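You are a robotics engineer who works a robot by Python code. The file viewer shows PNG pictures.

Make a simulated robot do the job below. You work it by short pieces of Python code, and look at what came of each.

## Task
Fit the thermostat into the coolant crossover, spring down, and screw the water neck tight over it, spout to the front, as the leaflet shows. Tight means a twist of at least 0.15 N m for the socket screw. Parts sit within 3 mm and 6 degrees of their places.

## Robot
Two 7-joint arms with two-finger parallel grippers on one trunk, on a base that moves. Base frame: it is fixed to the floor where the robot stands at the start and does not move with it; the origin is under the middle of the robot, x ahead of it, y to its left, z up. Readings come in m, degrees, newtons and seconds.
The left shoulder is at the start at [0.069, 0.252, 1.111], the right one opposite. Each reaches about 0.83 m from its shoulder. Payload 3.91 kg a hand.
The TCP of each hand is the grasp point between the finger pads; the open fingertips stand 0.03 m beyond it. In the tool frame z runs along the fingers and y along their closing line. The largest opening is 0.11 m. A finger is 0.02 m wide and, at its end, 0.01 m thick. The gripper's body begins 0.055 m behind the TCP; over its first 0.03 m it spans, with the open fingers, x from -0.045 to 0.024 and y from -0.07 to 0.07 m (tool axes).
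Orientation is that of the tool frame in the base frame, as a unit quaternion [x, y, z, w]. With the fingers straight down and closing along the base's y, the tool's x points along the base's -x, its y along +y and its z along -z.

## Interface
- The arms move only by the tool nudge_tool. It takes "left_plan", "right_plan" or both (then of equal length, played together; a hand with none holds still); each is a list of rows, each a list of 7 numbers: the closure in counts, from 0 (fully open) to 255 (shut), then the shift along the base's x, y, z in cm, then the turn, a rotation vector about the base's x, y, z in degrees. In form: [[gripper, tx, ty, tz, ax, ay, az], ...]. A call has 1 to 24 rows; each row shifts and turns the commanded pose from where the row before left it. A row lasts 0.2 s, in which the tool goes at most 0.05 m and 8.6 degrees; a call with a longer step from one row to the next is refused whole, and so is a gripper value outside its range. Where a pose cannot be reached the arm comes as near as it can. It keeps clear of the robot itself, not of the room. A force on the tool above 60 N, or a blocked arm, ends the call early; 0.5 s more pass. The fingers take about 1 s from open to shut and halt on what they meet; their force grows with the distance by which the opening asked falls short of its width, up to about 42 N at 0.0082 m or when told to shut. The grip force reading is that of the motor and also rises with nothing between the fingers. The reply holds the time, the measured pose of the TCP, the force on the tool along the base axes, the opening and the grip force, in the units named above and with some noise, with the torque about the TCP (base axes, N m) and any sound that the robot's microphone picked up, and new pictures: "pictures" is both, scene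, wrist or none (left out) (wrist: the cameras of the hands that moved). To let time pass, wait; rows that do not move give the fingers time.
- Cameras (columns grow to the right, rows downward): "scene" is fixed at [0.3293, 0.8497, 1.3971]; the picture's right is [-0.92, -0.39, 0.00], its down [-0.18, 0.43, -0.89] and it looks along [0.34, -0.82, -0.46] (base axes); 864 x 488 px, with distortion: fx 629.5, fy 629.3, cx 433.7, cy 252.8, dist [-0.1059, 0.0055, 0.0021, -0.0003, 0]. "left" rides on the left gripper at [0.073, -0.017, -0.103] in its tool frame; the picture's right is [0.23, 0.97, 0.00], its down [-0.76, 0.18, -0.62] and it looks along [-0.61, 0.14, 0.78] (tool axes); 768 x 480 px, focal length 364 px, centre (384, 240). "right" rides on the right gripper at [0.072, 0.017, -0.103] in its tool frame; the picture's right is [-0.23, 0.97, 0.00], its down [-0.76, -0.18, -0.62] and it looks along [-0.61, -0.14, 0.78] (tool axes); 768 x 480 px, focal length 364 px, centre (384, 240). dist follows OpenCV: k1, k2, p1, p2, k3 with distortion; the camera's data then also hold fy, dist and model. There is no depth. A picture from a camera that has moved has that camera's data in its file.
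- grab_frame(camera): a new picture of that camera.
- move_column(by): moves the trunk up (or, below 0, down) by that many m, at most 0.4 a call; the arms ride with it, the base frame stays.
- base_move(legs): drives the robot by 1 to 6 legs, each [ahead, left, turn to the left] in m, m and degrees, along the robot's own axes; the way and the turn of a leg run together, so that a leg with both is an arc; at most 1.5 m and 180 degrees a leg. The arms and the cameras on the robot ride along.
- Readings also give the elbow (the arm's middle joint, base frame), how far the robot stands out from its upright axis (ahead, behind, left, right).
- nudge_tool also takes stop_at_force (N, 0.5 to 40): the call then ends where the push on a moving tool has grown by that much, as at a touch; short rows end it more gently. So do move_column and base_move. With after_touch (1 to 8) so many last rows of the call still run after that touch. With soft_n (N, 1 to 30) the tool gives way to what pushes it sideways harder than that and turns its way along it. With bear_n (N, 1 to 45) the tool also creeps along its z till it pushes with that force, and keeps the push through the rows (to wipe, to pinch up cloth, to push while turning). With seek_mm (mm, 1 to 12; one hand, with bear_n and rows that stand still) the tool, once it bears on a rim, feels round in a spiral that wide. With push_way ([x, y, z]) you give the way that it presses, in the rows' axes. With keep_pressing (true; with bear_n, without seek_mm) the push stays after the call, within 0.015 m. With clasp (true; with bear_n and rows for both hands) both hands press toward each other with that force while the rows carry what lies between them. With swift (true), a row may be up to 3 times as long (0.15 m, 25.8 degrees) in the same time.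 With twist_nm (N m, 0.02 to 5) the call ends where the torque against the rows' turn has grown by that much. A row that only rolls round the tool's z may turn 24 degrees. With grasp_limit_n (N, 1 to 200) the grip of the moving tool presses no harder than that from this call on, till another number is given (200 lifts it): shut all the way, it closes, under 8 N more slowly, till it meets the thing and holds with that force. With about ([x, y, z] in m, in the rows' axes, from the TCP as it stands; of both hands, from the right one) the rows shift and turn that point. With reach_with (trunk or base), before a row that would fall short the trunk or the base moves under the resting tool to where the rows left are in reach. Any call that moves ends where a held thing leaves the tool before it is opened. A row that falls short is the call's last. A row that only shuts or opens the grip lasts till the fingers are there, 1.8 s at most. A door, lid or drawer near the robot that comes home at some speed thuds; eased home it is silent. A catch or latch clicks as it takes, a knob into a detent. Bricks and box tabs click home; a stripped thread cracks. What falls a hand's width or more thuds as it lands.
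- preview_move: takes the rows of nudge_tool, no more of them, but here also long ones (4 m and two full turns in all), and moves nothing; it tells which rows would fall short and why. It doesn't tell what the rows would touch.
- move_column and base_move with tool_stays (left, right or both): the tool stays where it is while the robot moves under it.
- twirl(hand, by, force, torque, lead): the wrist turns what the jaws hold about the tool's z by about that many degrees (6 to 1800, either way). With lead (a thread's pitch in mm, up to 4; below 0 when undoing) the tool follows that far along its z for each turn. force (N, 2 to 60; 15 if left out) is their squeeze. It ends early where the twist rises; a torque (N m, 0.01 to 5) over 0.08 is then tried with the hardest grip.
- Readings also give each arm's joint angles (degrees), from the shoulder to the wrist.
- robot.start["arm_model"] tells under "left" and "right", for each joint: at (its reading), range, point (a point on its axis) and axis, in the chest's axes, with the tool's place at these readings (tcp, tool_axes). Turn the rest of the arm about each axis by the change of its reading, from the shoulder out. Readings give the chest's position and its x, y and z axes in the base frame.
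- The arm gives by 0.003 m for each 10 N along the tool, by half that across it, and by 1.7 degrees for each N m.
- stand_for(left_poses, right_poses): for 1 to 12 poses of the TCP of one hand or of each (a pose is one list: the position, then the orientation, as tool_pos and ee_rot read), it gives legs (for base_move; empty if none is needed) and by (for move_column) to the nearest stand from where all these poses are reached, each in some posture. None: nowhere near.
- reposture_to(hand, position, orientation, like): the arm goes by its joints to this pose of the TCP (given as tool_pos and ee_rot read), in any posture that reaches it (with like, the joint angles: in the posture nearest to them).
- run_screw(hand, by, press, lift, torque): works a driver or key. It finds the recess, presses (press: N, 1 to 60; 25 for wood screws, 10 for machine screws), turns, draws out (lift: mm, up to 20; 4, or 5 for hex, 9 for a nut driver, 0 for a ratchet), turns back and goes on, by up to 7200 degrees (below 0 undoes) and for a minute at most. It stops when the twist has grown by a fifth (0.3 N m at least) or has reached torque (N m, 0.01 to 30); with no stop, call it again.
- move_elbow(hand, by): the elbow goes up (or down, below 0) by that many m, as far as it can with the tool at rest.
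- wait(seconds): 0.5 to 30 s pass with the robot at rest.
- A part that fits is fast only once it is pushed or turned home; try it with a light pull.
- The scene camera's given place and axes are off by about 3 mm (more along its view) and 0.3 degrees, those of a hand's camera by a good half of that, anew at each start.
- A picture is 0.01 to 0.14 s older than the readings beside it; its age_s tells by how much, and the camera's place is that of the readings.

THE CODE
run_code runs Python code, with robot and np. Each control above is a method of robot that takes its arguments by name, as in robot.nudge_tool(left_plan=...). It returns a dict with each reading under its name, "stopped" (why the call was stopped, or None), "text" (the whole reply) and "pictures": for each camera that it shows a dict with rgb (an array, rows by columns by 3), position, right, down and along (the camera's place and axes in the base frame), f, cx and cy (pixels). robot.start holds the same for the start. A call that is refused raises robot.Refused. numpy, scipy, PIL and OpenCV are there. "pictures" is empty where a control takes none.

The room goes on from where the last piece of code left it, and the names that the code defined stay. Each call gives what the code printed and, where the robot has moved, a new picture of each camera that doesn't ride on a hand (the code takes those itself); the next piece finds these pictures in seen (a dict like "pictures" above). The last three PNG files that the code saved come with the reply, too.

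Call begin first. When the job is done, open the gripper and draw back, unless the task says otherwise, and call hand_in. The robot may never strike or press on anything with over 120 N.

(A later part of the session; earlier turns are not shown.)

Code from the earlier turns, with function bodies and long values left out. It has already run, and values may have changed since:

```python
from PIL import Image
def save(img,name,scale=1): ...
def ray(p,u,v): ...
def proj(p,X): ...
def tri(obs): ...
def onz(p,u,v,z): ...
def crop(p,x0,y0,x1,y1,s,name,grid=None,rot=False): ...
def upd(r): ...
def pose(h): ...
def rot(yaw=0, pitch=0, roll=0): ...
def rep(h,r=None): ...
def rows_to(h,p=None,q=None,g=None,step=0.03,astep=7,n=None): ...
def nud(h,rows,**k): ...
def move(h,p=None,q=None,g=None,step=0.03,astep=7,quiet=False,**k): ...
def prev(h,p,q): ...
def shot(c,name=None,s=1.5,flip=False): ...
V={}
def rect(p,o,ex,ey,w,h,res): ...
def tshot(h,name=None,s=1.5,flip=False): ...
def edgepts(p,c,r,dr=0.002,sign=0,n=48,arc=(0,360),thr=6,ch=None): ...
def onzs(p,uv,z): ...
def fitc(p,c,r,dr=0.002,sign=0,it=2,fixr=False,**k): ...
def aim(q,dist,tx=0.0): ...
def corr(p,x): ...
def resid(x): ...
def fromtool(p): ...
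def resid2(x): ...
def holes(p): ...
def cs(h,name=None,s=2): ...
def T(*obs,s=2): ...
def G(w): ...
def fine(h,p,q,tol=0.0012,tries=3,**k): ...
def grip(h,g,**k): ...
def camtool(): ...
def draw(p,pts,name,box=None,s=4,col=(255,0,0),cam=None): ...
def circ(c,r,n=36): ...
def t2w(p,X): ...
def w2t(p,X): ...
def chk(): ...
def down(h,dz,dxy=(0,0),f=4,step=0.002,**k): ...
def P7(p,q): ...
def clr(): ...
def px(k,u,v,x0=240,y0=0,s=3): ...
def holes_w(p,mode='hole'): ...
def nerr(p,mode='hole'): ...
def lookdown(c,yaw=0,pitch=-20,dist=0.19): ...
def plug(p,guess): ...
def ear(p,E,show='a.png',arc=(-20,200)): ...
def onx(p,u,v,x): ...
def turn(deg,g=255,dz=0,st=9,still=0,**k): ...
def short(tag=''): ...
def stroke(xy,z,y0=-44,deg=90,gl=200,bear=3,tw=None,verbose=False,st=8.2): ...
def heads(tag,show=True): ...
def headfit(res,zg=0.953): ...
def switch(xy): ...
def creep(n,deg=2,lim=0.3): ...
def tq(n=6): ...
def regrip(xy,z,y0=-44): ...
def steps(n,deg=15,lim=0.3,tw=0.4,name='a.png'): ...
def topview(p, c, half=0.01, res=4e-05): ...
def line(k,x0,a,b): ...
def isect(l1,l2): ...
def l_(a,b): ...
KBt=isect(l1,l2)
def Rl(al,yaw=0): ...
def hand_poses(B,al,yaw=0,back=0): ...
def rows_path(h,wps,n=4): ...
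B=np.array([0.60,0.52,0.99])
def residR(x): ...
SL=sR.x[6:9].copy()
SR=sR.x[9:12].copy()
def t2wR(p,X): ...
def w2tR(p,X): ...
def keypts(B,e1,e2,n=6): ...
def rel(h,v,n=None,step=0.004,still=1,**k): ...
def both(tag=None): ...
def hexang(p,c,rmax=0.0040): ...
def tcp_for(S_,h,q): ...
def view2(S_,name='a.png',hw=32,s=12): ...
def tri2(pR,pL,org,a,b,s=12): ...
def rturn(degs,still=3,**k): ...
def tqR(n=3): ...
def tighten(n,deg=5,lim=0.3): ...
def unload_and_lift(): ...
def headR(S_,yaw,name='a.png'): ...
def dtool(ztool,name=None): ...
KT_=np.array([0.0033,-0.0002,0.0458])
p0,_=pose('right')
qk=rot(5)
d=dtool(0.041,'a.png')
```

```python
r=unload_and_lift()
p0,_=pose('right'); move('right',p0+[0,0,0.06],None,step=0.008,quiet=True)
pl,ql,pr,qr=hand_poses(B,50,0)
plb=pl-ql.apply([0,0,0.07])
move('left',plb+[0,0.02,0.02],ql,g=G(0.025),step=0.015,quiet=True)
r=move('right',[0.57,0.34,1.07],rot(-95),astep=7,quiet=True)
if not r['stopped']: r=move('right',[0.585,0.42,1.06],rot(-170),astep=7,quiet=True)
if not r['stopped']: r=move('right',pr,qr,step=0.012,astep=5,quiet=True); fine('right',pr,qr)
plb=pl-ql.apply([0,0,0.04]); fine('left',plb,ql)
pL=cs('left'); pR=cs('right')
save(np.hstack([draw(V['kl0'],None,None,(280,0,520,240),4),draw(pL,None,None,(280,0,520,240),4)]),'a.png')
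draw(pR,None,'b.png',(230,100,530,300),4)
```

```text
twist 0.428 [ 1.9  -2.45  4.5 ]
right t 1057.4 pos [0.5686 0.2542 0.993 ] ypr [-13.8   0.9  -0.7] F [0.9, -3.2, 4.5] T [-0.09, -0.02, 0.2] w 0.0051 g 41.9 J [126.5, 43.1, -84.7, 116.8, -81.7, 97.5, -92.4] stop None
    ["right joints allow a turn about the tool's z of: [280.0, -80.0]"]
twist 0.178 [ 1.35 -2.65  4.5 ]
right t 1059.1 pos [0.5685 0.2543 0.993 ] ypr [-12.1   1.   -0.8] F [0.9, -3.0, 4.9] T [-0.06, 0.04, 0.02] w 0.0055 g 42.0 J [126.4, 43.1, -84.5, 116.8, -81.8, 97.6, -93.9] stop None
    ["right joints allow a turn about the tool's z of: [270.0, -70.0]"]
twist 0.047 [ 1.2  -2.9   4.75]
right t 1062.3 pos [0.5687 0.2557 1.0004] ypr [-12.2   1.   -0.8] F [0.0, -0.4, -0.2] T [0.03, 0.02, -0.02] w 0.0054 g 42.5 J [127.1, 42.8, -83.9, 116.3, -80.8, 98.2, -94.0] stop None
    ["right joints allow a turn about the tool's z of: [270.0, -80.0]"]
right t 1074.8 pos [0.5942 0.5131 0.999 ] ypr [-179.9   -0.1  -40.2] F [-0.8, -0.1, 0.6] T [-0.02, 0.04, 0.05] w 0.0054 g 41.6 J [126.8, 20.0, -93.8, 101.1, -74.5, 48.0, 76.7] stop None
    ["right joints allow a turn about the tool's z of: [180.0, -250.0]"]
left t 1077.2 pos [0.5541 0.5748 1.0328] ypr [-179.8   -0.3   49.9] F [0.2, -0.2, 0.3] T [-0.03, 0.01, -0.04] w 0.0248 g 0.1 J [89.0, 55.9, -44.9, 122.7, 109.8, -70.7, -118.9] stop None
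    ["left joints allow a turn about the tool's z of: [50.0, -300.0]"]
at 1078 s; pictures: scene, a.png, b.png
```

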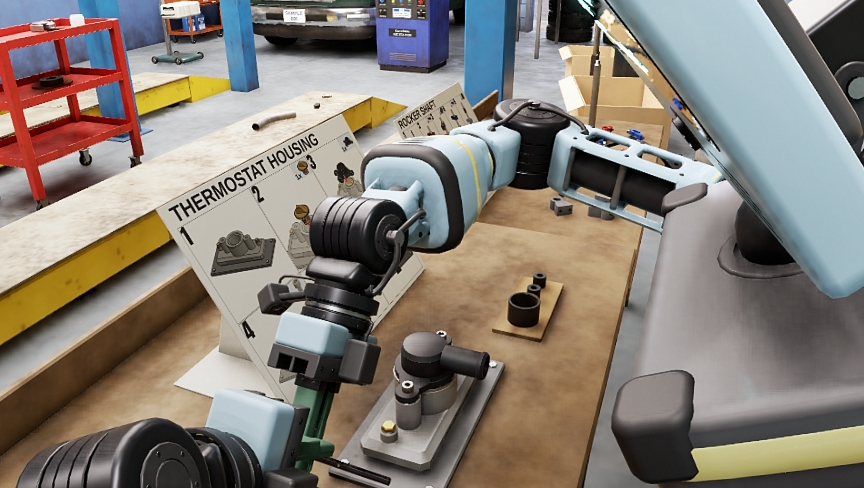

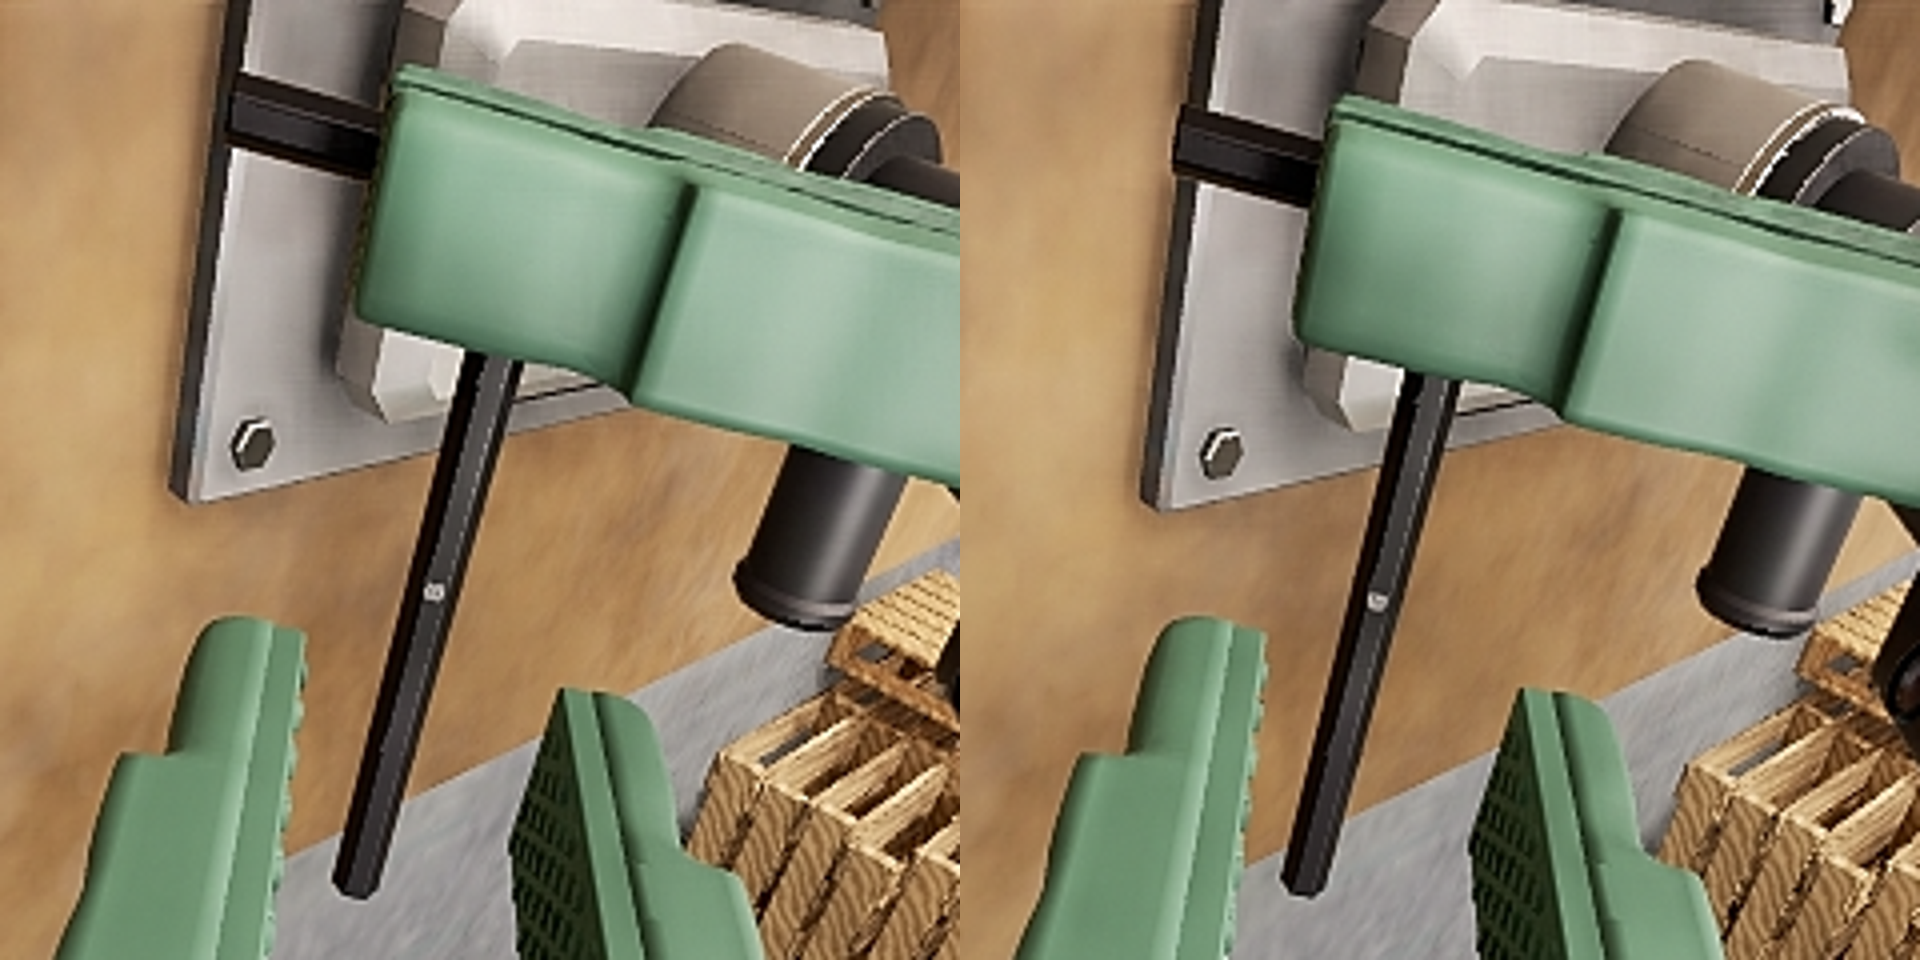

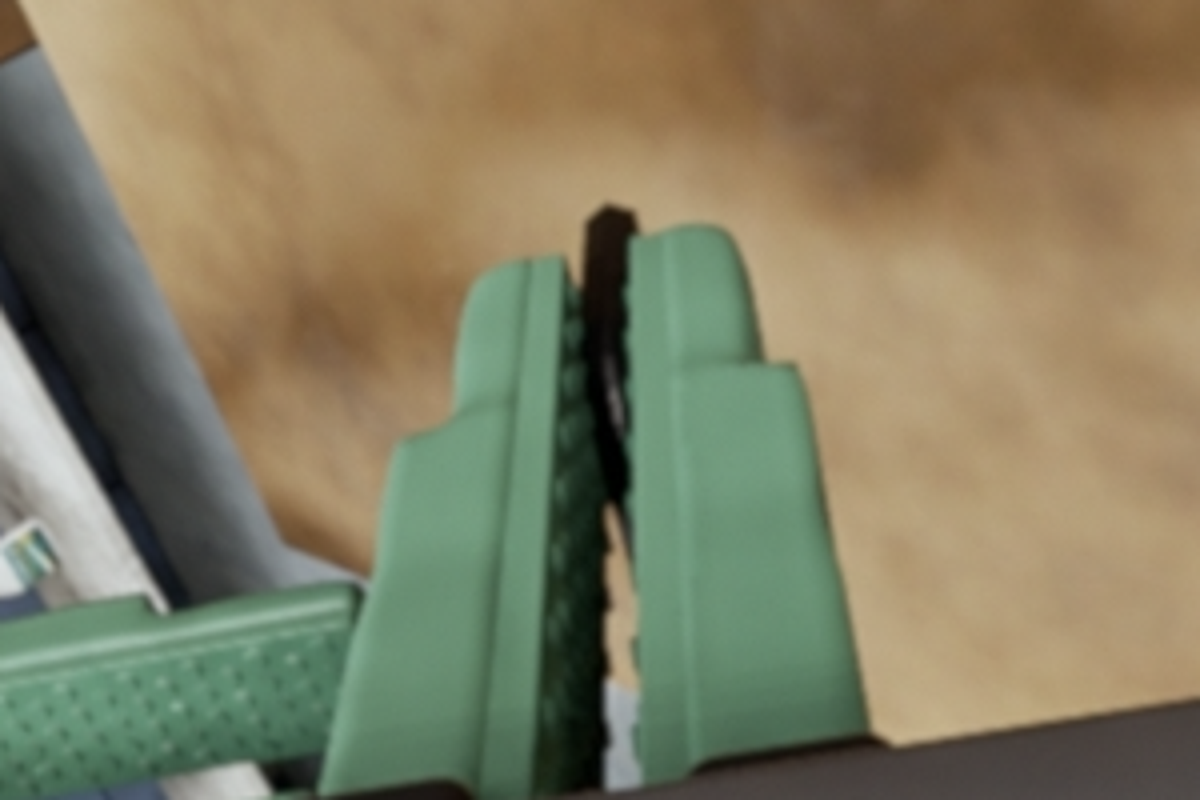

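```python
import inspect
rep('left'); rep('right')
```

```text
left t 1078.2 pos [0.5541 0.5745 1.0328] ypr [-179.9   -0.3   49.9] F [-1.2, 0.3, 0.1] T [0.03, -0.02, 0.0] w 0.0248 g 0.1 J [89.0, 55.8, -45.0, 122.6, 109.8, -70.7, -118.8] stop None
right t 1078.2 pos [0.594  0.5129 0.9989] ypr [-179.9   -0.1  -40.1] F [-0.9, 0.4, -0.8] T [0.01, -0.02, 0.03] w 0.0054 g 42.4 J [126.8, 20.0, -93.8, 101.1, -74.5, 48.1, 76.7] stop None
at 1078 s; pictures: none, as the robot has not moved
```

```python
a=cs('left'); b=cs('right')
save(a['rgb'],'l.png',2); save(b['rgb'],'r.png',2)
print(pl, ql.as_quat(), pr, qr.as_quat(), KBt)
print(ql.as_matrix()); print(qr.as_matrix())
save(V['k4']['rgb'],'k4.png',2)
print(list(V.keys()))
```

```text
[0.5532 0.5421 1.008 ] [0.9063 0.     0.     0.4226] [0.595  0.5123 0.9992] [ 0.9397  0.      0.     -0.342 ] [0.0468 0.0004 0.0285]
[[ 1.      0.      0.    ]
 [ 0.     -0.6428 -0.766 ]
 [ 0.      0.766  -0.6428]]
[[ 1.      0.      0.    ]
 [ 0.     -0.766   0.6428]
 [ 0.     -0.6428 -0.766 ]]
['leaf1', 'leaf2', 'c0', 'c1', 'c2', 'c3', 'c4', 'c5', 'c6', 'c7', 'c8', 'c9', 'c10', 't0', 't1', 't2', 'th_in', 'floor', 'n0', 'n1', 'n2', 'n3', 'n4', 'p0', 'p1', 'p2', 'p3', 'p4', 'hL', 'hR', 's0', 's1', 'q0', 'm1-179', 'm11', 'm2-179', 'm21', 'k0', 'k00', 'k1', 'k2', 'k3', 'k4', 'kr0', 'kl0']
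at 1079 s; pictures: scene, l.png, r.png, k4.png
```

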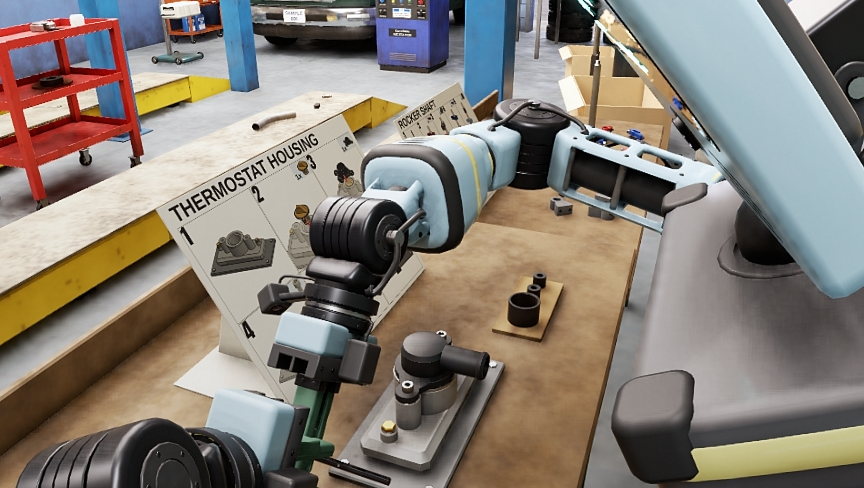

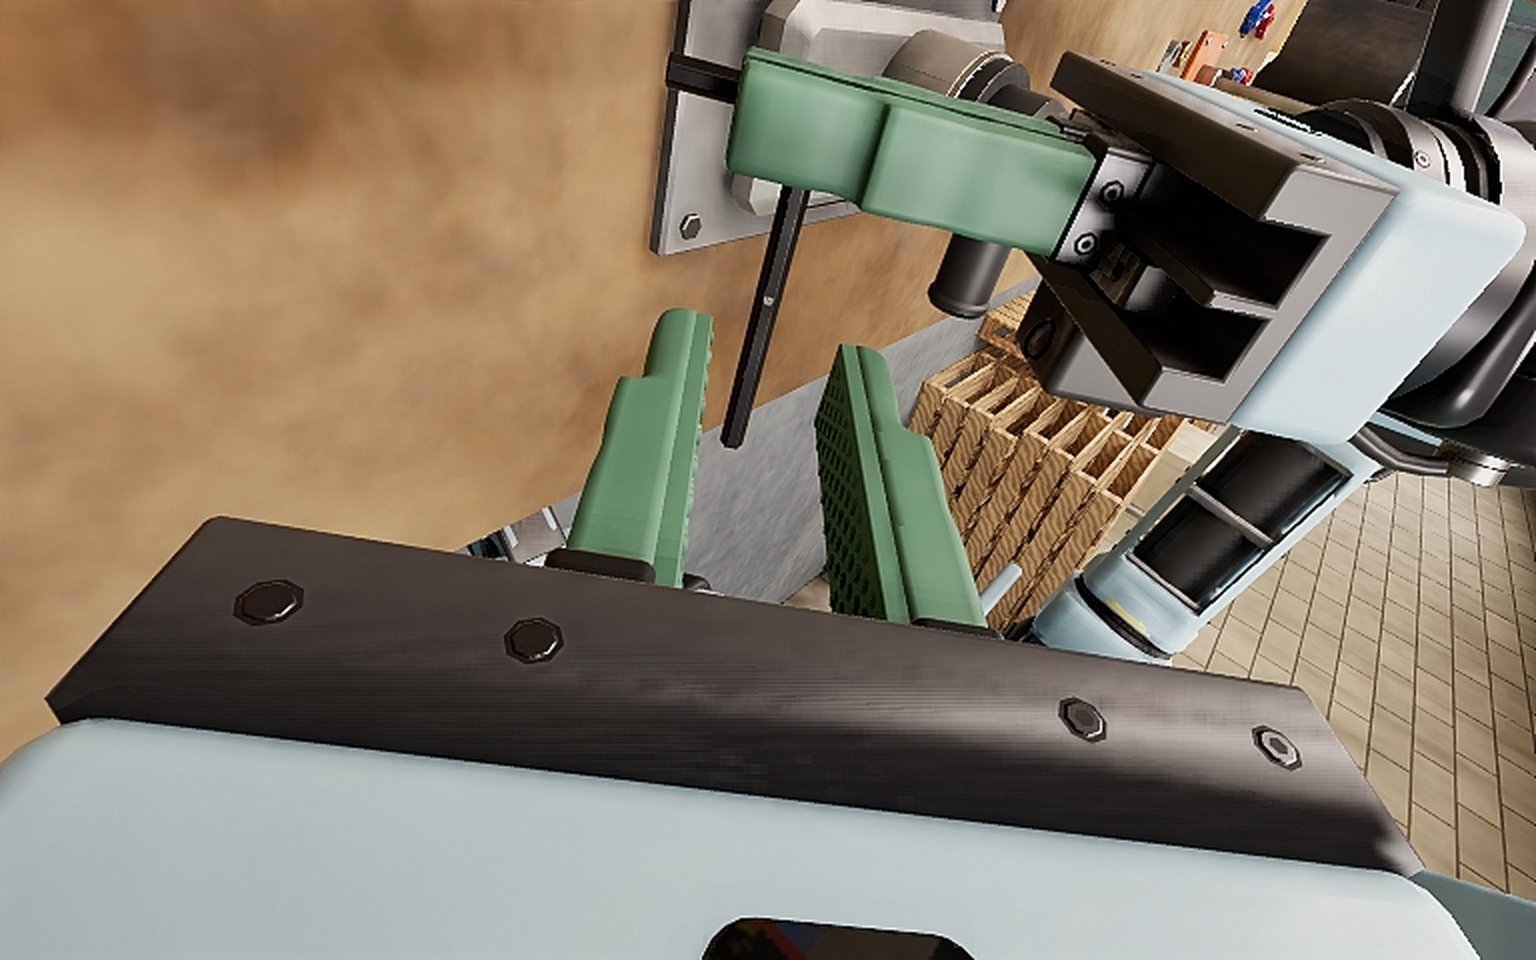

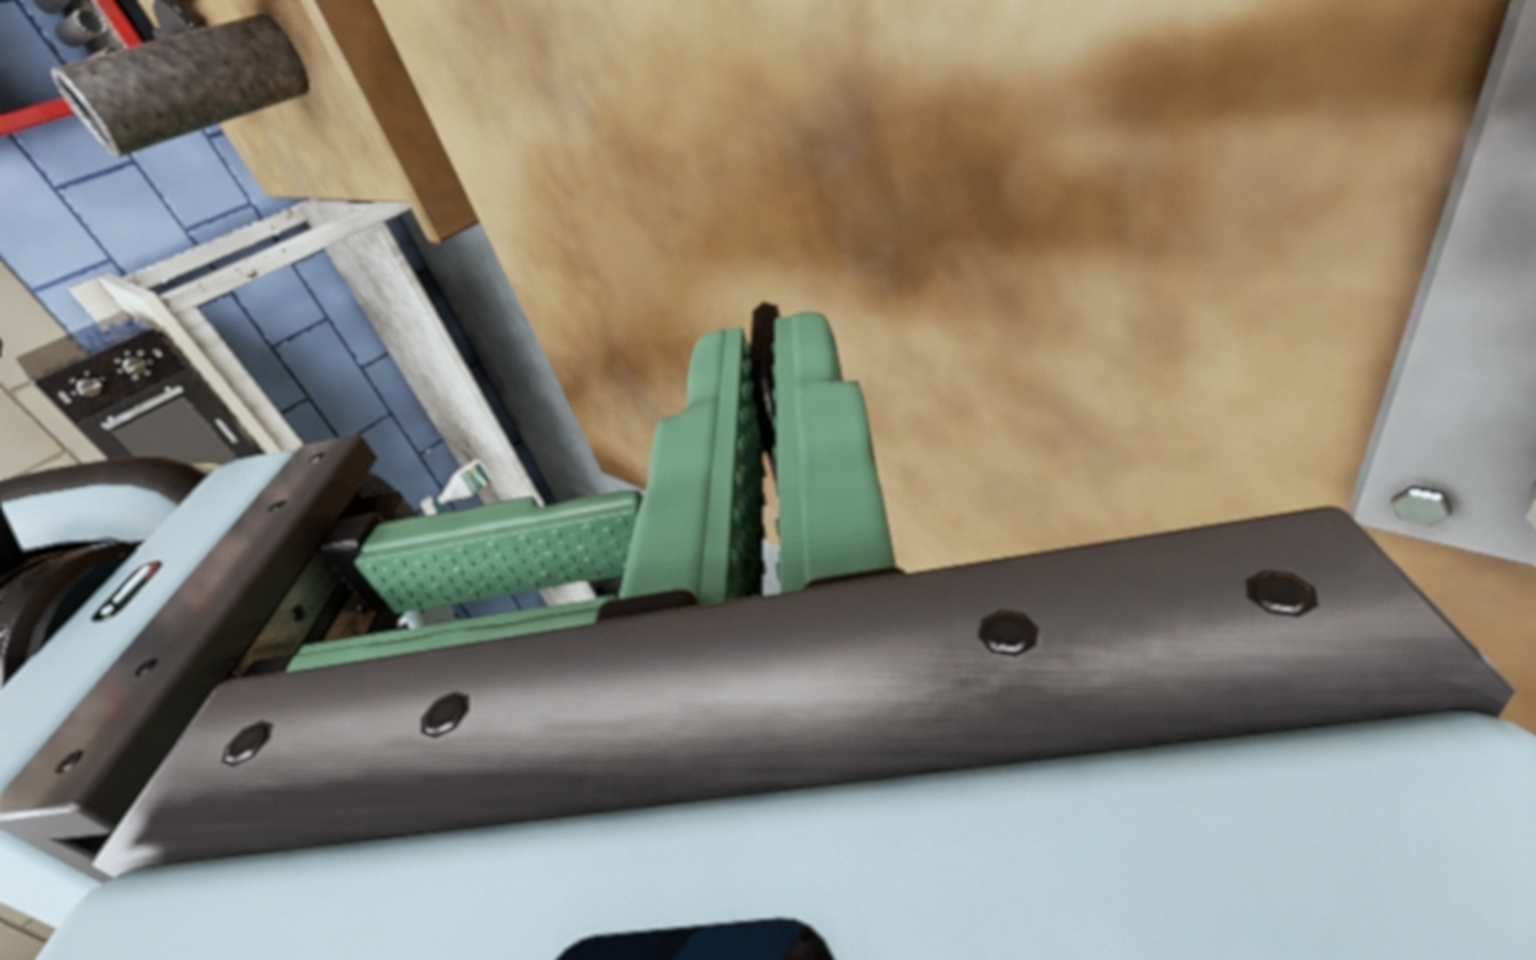

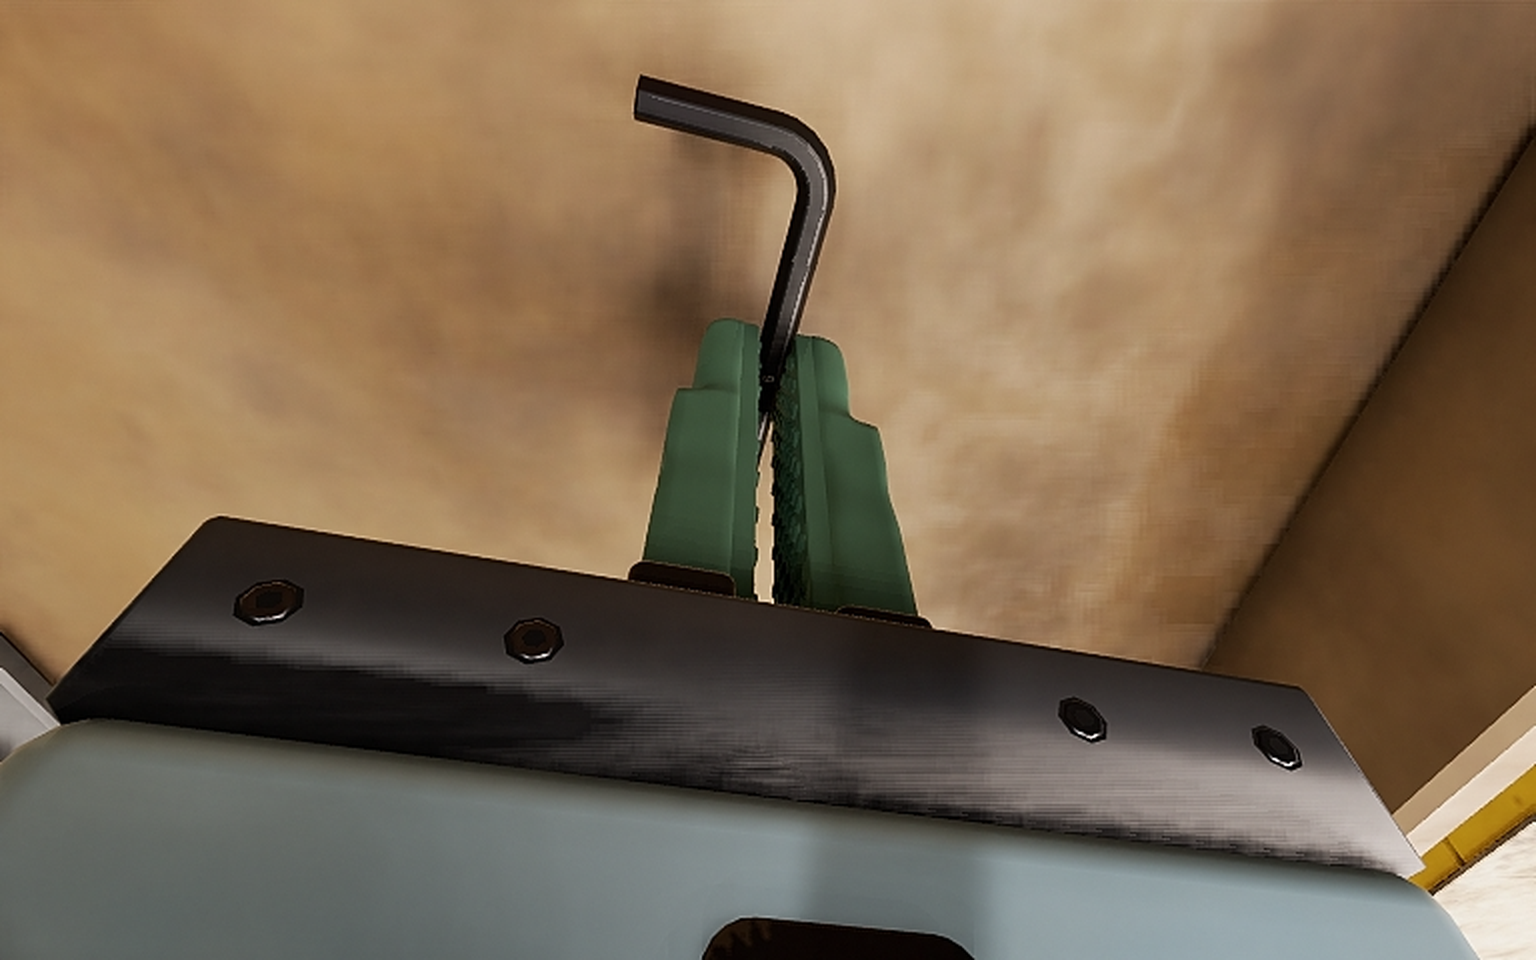

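```python
V['kb0']=a
rel('left',[0,-0.0015,0.025],stop_at_force=4)
a1=cs('left'); V['kb1']=a1
i0=draw(a,None,None,(300,60,460,260),5); i1=draw(a1,None,None,(300,60,460,260),5)
Image.fromarray(np.hstack([i0,i1])).save('l.png')
```

```text
left t 1081.0 pos [0.5542 0.5539 1.0169] ypr [-179.8   -0.2   49.9] F [0.2, -0.2, 0.1] T [-0.01, 0.03, 0.02] w 0.0248 g 0.1 J [88.0, 53.0, -47.1, 123.2, 105.6, -68.9, -117.0] stop None
    ["left joints allow a turn about the tool's z of: [50.0, -300.0]"]
at 1081 s; pictures: scene, l.png
```

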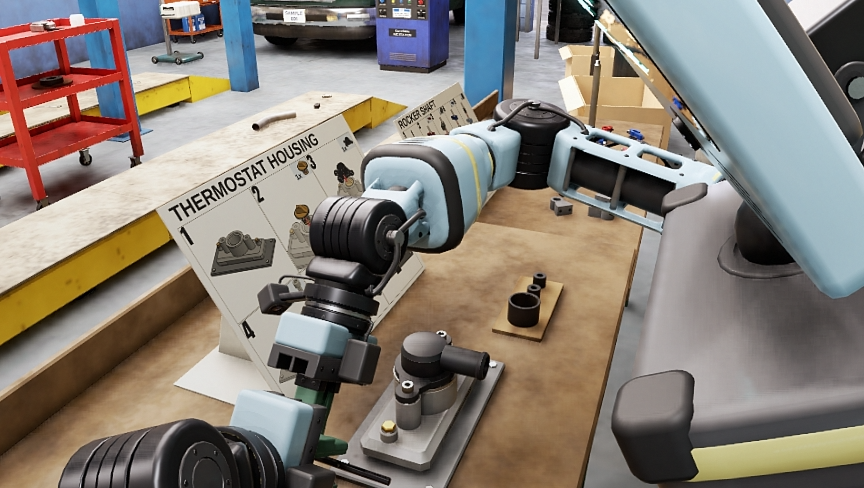

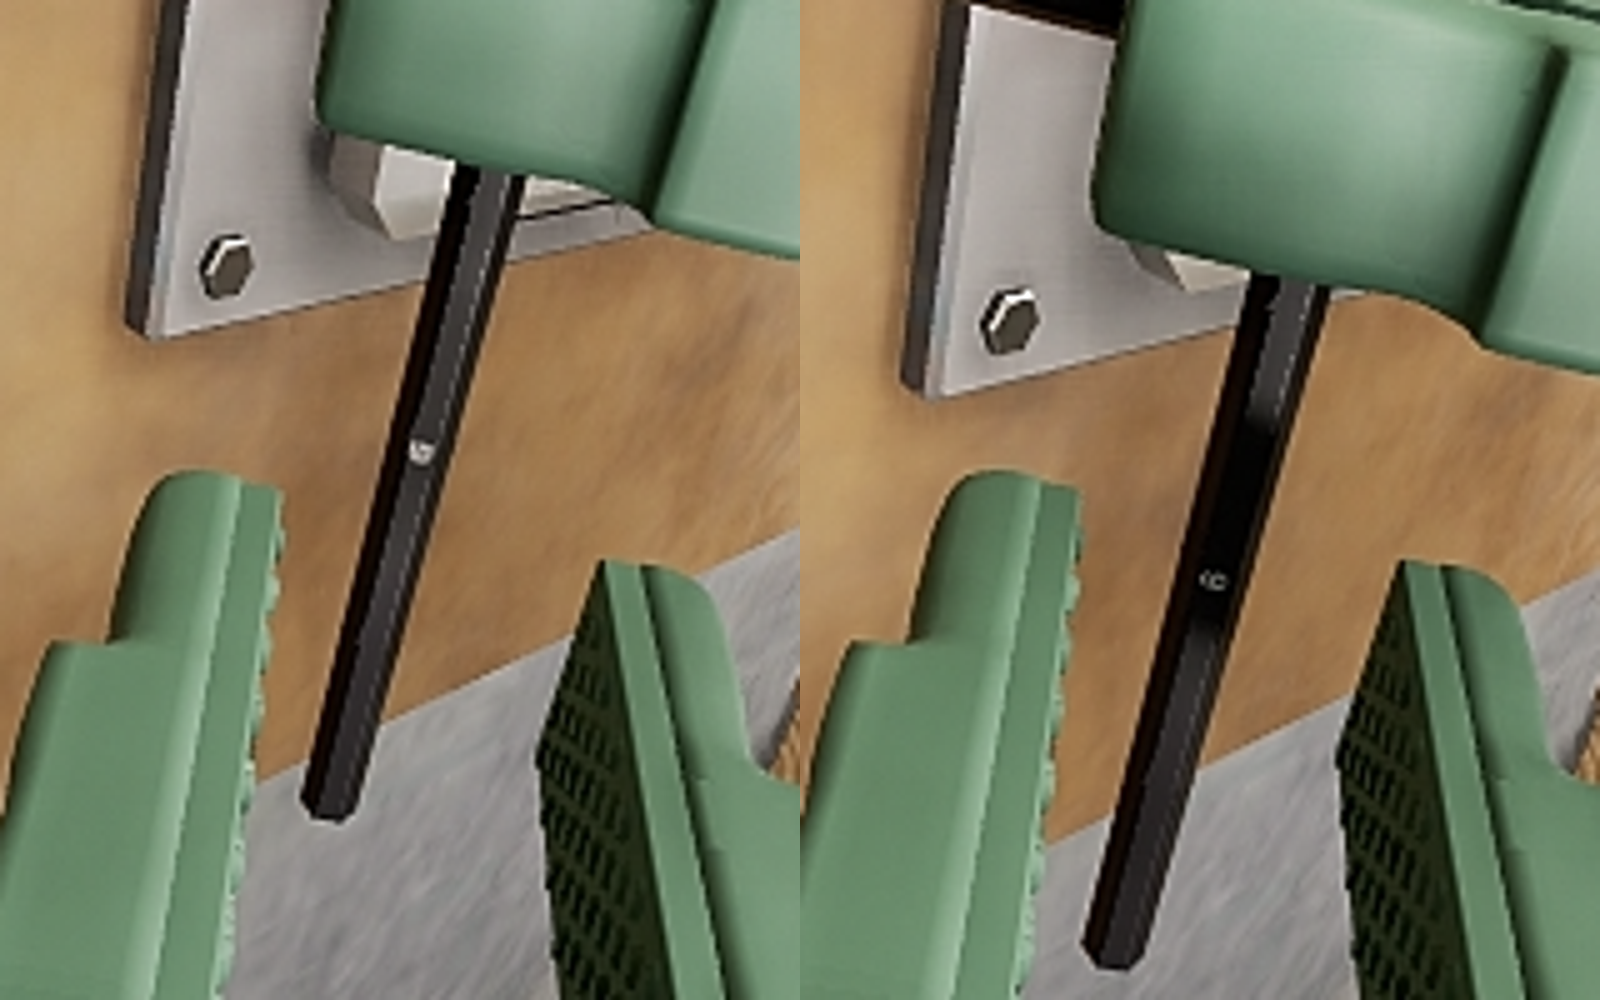

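```python
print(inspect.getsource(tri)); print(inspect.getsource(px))
def P(u,v,x0=300,y0=60,s=5): return (x0+(u+.5)/s-.5, y0+(v+.5)/s-.5)
for nm,u0,u1 in [('mark',(421,452),(413,580)),('end',(329,806),(313,952))]:
    X=tri([(a,P(*u0)),(a1,P(*u1))])
    print(nm,X)
    try: print(w2t(a1,X[0] if isinstance(X,tuple) else X))
    except Exception as e: print(e)
```

```text
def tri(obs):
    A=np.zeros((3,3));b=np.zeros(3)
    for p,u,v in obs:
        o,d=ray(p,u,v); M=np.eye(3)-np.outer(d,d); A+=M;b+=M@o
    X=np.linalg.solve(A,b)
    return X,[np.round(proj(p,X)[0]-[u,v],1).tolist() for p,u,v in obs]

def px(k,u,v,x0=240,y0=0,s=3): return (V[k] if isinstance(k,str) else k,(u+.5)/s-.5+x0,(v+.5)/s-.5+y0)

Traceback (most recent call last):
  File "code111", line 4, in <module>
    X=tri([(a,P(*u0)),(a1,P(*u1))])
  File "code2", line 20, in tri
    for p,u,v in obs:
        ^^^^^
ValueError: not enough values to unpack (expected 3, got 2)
at 1081 s; pictures: none, as the robot has not moved
```

```python
for nm,u0,u1 in [('mark',(421,452),(413,580)),('end',(329,806),(313,952))]:
    X,e=tri([(a,*P(*u0)),(a1,*P(*u1))])
    print(nm,X,e,w2t(a1,X))
# reference: mark in the original grip on plane z=0.0255 
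def ontool(p,u,v,ax,val):
    o,d=ray(p,u,v); o2=w2t(p,o); d2=w2t(p,o+d)-o2
    return o2+d2*(val-o2[ax])/d2[ax]
print(ontool(V['k4'],384.3,189.5,2,0.0255))
xm=ontool(V['k4'],384.3,189.5,2,0.0255)[0]
print(ontool(a,*P(421,452),0,xm), ontool(a1,*P(413,580),0,xm))
print(ontool(a,*P(329,806),0,-0.045), ontool(a1,*P(313,952),0,-0.045))
```

```text
mark [0.5482 0.5146 0.9847] [[-0.4, -0.0], [0.5, 0.0]] [-0.0059  0.0014  0.0506]
end [0.5014 0.5157 0.985 ] [[-0.3, -0.0], [0.3, 0.0]] [-0.0526  0.001   0.0494]
[0.0015 0.0005 0.0255]
[0.0015 0.0002 0.0627] [ 0.0015 -0.0004  0.0368]
[-0.045   0.0004  0.0664] [-0.045  -0.0002  0.0403]
at 1081 s; pictures: none, as the robot has not moved
```

```python
rel('left',[0,0,0.015],stop_at_force=4)
a2=cs('left'); V['kb2']=a2
i0=draw(V['k4'],None,None,(300,90,460,290),5); i1=draw(a2,None,None,(300,90,460,290),5)
Image.fromarray(np.hstack([i0,i1])).save('l.png')
b=cs('right'); save(b['rgb'],'r.png',2)
```

```text
left t 1082.7 pos [0.5533 0.5428 1.0078] ypr [-180.    -0.4   50. ] F [0.5, 0.1, -0.3] T [-0.01, -0.01, 0.0] w 0.0248 g 0.0 J [87.5, 51.4, -48.3, 123.3, 103.2, -68.0, -116.0] stop None
    ["left joints allow a turn about the tool's z of: [50.0, -330.0]"]
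at 1084 s; pictures: scene, l.png, r.png
```

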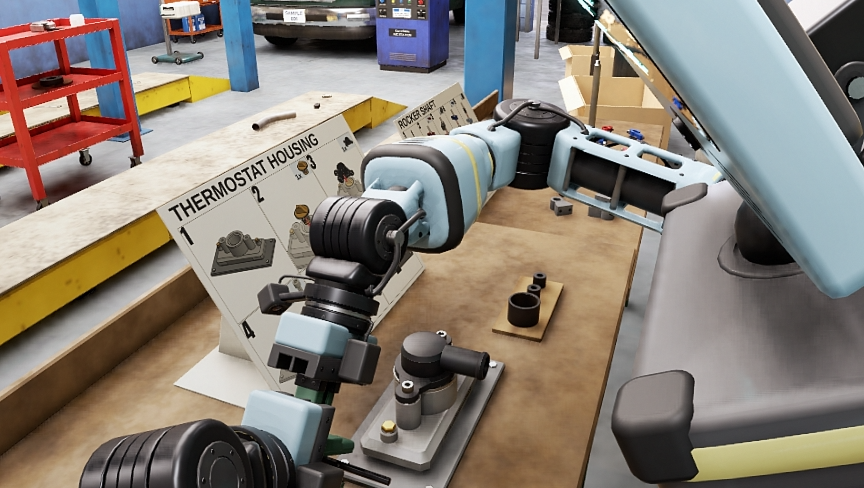

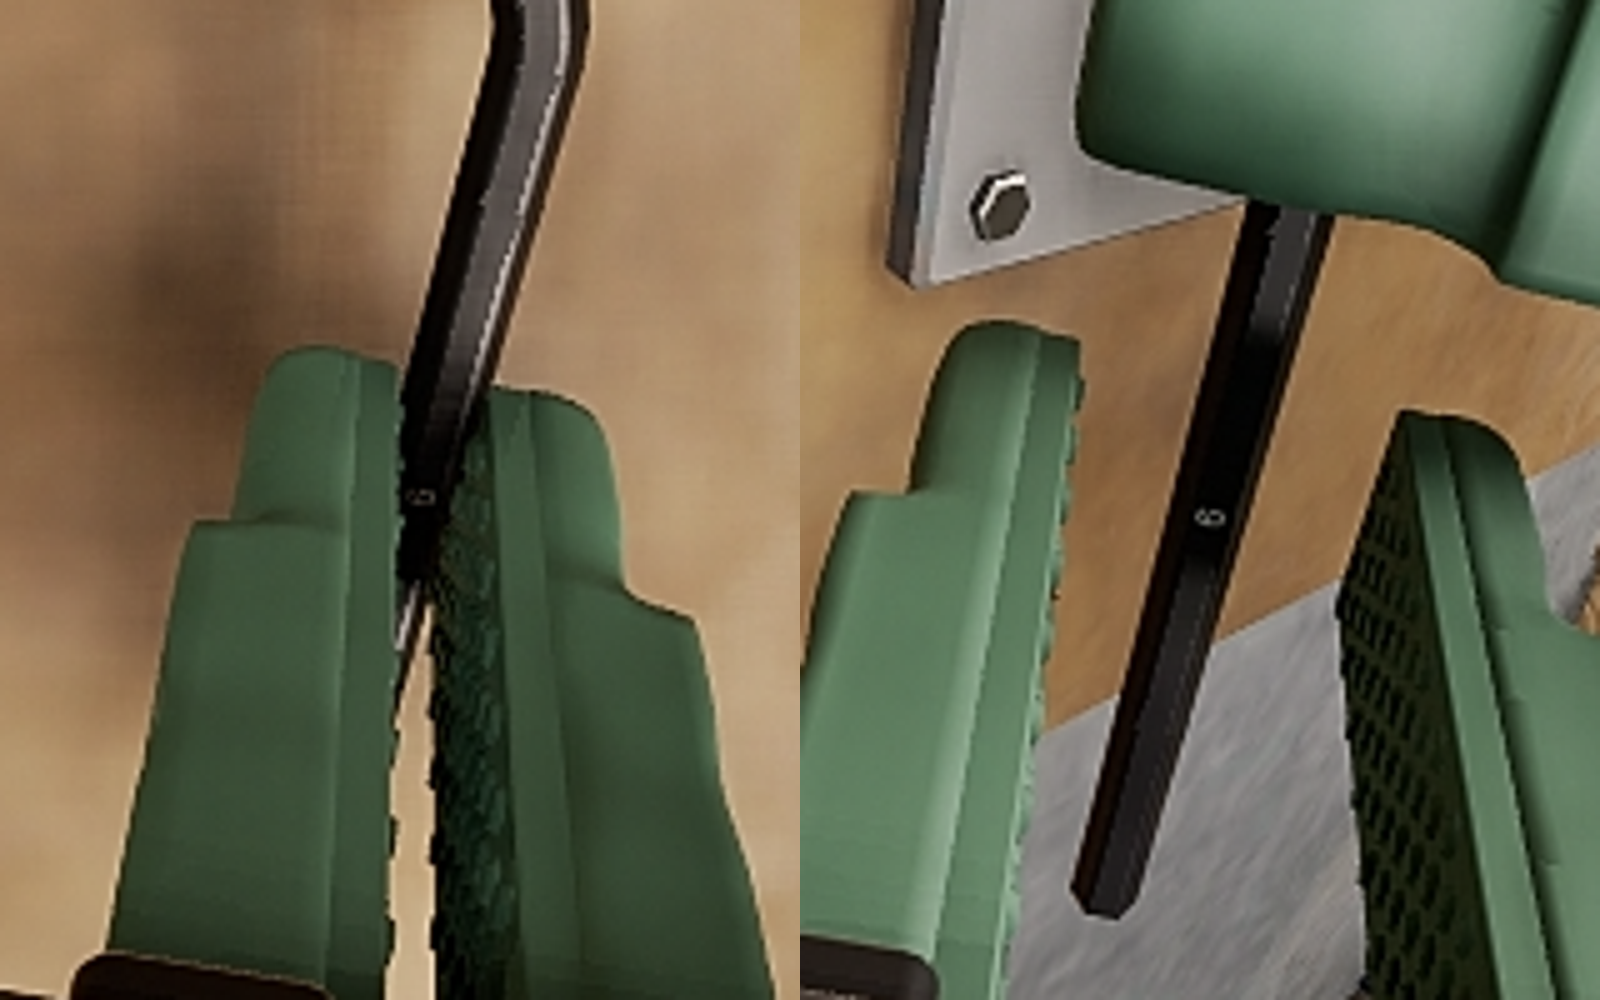

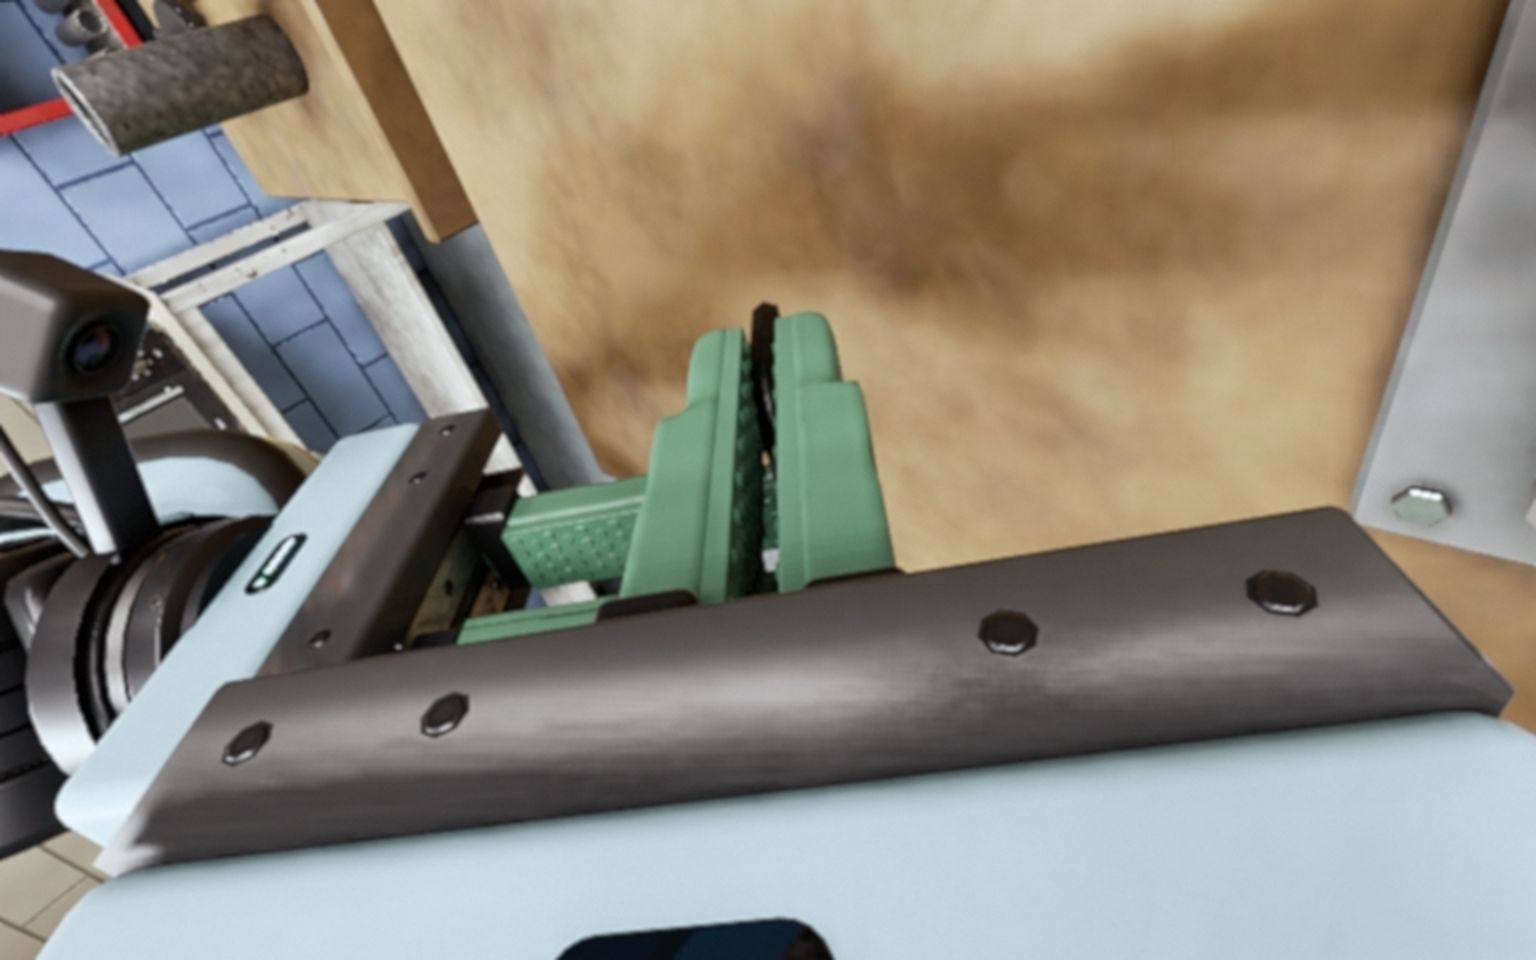

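```python
m2=P(410,517,300,90); e2=P(303,898,300,90)
for nm,u0,u1,u2 in [('mark',(421,452),(413,580),m2),('end',(329,806),(313,952),e2)]:
    X,e=tri([(a,*P(*u0)),(a1,*P(*u1)),(a2,*u2)])
    print(nm,X,e,w2t(a2,X))
print(ontool(a2,*m2,0,0.0015), ontool(a2,*e2,0,-0.045))
rel('left',[0,0,0.001])
grip('left',255,grasp_limit_n=200)
r=upd(robot.wait(seconds=0.5)); rep('left'); rep('right')
a3=cs('left'); V['kb3']=a3
i0=draw(V['k4'],None,None,(300,90,460,290),5); i1=draw(a3,None,None,(300,90,460,290),5)
Image.fromarray(np.hstack([i0,i1])).save('l.png')
```

```text
mark [0.5508 0.5188 0.988 ] [[0.4, -0.2], [1.4, 0.7], [-2.0, -0.5]] [-0.0041 -0.0003  0.0318]
end [0.505  0.5194 0.988 ] [[0.4, -0.2], [1.0, 0.7], [-1.6, -0.6]] [-0.0499 -0.0006  0.0312]
[ 0.0015 -0.0006  0.0224] [-0.045  -0.0005  0.0258]
left t 1084.2 pos [0.5549 0.5434 1.0063] ypr [-179.8   -0.3   49.9] F [0.4, 0.3, 0.3] T [-0.01, 0.0, 0.01] w 0.0248 g 0.1 J [87.4, 51.4, -48.4, 123.3, 103.2, -67.9, -116.1] stop None
    ["left joints allow a turn about the tool's z of: [50.0, -330.0]"]
left t 1085.0 pos [0.5549 0.5432 1.0064] ypr [-180.    -0.4   49.9] F [-0.2, -1.1, 0.8] T [-0.04, -0.02, -0.06] w 0.006 g 41.7 J [87.4, 51.4, -48.4, 123.3, 103.2, -67.9, -116.1] stop None
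    ["left joints allow a turn about the tool's z of: [50.0, -330.0]"]
left t 1085.5 pos [0.5549 0.5432 1.0064] ypr [-180.    -0.4   49.9] F [1.1, -1.4, 1.1] T [-0.03, -0.01, -0.04] w 0.006 g 41.9 J [87.4, 51.4, -48.3, 123.3, 103.2, -67.9, -116.2] stop None
right t 1085.5 pos [0.594  0.5132 0.9986] ypr [-179.9   -0.1  -40.1] F [-0.4, 0.6, -1.6] T [-0.01, -0.02, -0.04] w 0.0054 g 42.1 J [126.8, 20.0, -93.8, 101.1, -74.6, 48.0, 76.8] stop None
at 1086 s; pictures: scene, l.png
```

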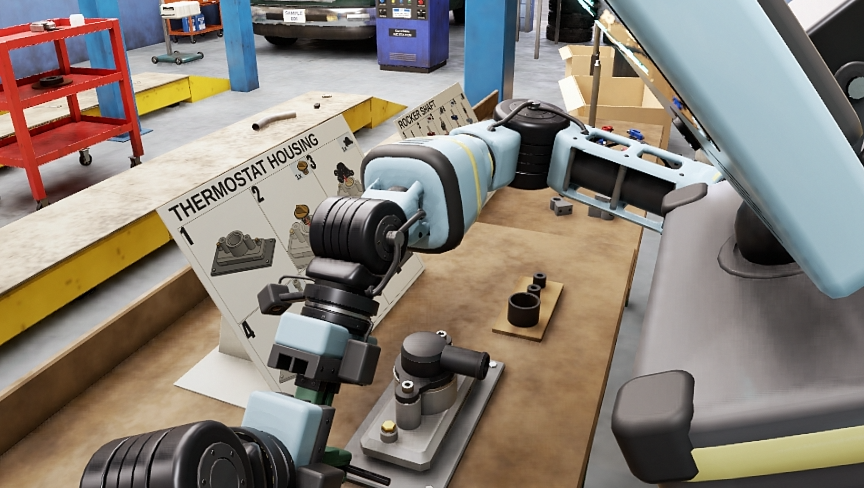

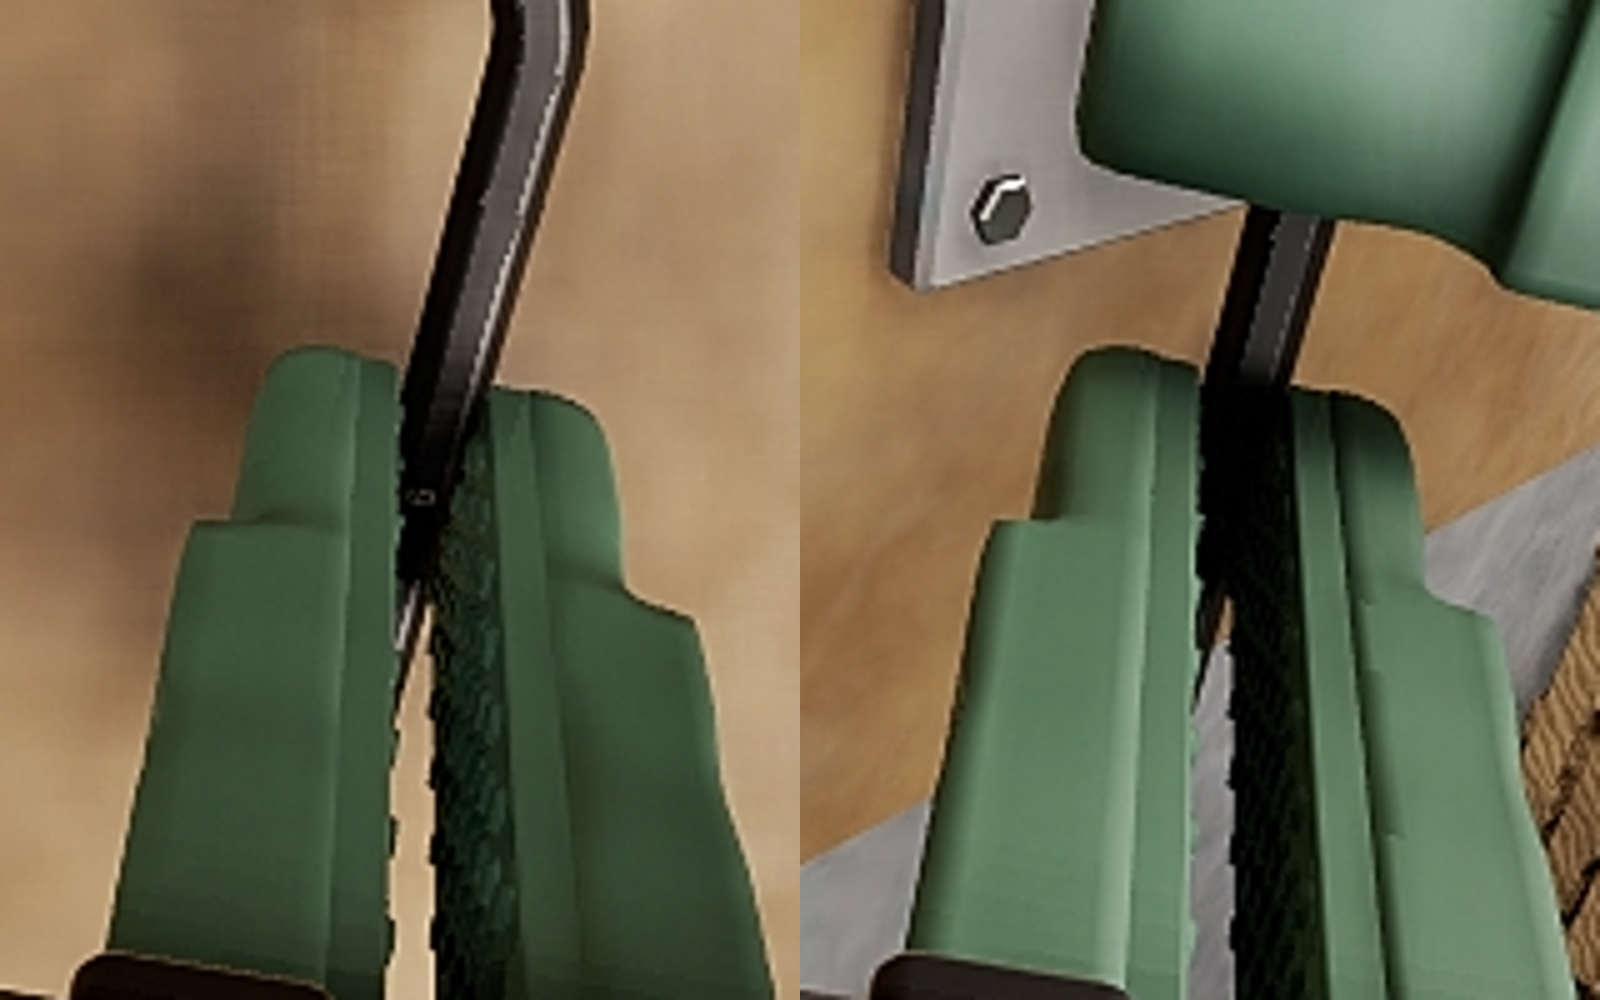

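```python
r=grip('right',G(0.03)); print(r['text'][-300:])
rel('right',[0,0,-0.055],stop_at_force=5)
rep('left')
a4=cs('left'); V['kb4']=a4
i0=draw(V['k4'],None,None,(280,10,460,260),4); i1=draw(a4,None,None,(280,10,460,260),4)
Image.fromarray(np.hstack([i0,i1])).save('l.png')
b=cs('right'); V['kbr']=b; save(b['rgb'],'r.png',2)
```

```text
right t 1086.9 pos [0.5924 0.512  0.9981] ypr [-179.9   -0.1  -40.1] F [-0.3, -0.4, 0.1] T [-0.01, 0.02, 0.01] w 0.0302 g 0.0 J [128.8, 19.8, -95.7, 101.1, -72.7, 46.5, 76.2] stop None
    ["right joints allow a turn about the tool's z of: [180.0, -250.0]"]
a turn about the tool's z of: [180.0, -250.0]
trunk travel left (down, up): [-0.375, 0.139]
robot x, y, heading: [0.1253, 0.4338, -0.4]
stands out: [0.569, 0.3, 0.576, 0.396]
chest position: [0.1781, 0.4331, 1.1193]
chest axes: [[0.8739, -0.0071, -0.486], [0.0081, 1.0, 0.0], [0.486, -0.0039, 0.874]]
right t 1090.1 pos [0.5952 0.4774 1.0406] ypr [-179.9   -0.1  -40.1] F [0.1, -0.4, -0.2] T [0.0, -0.02, -0.01] w 0.0302 g 0.1 J [131.4, 25.7, -91.9, 103.5, -68.0, 51.7, 73.5] stop None
    ["right joints allow a turn about the tool's z of: [160.0, -250.0]"]
left t 1090.1 pos [0.5549 0.5434 1.0062] ypr [180.   -0.3  49.9] F [0.5, 0.3, -0.2] T [0.01, 0.0, -0.01] w 0.006 g 41.8 J [88.4, 51.7, -49.0, 123.4, 103.6, -67.6, -116.0] stop None
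    ["right joints allow a turn about the tool's z of: [160.0, -250.0]"]
at 1091 s; pictures: scene, l.png, r.png
```

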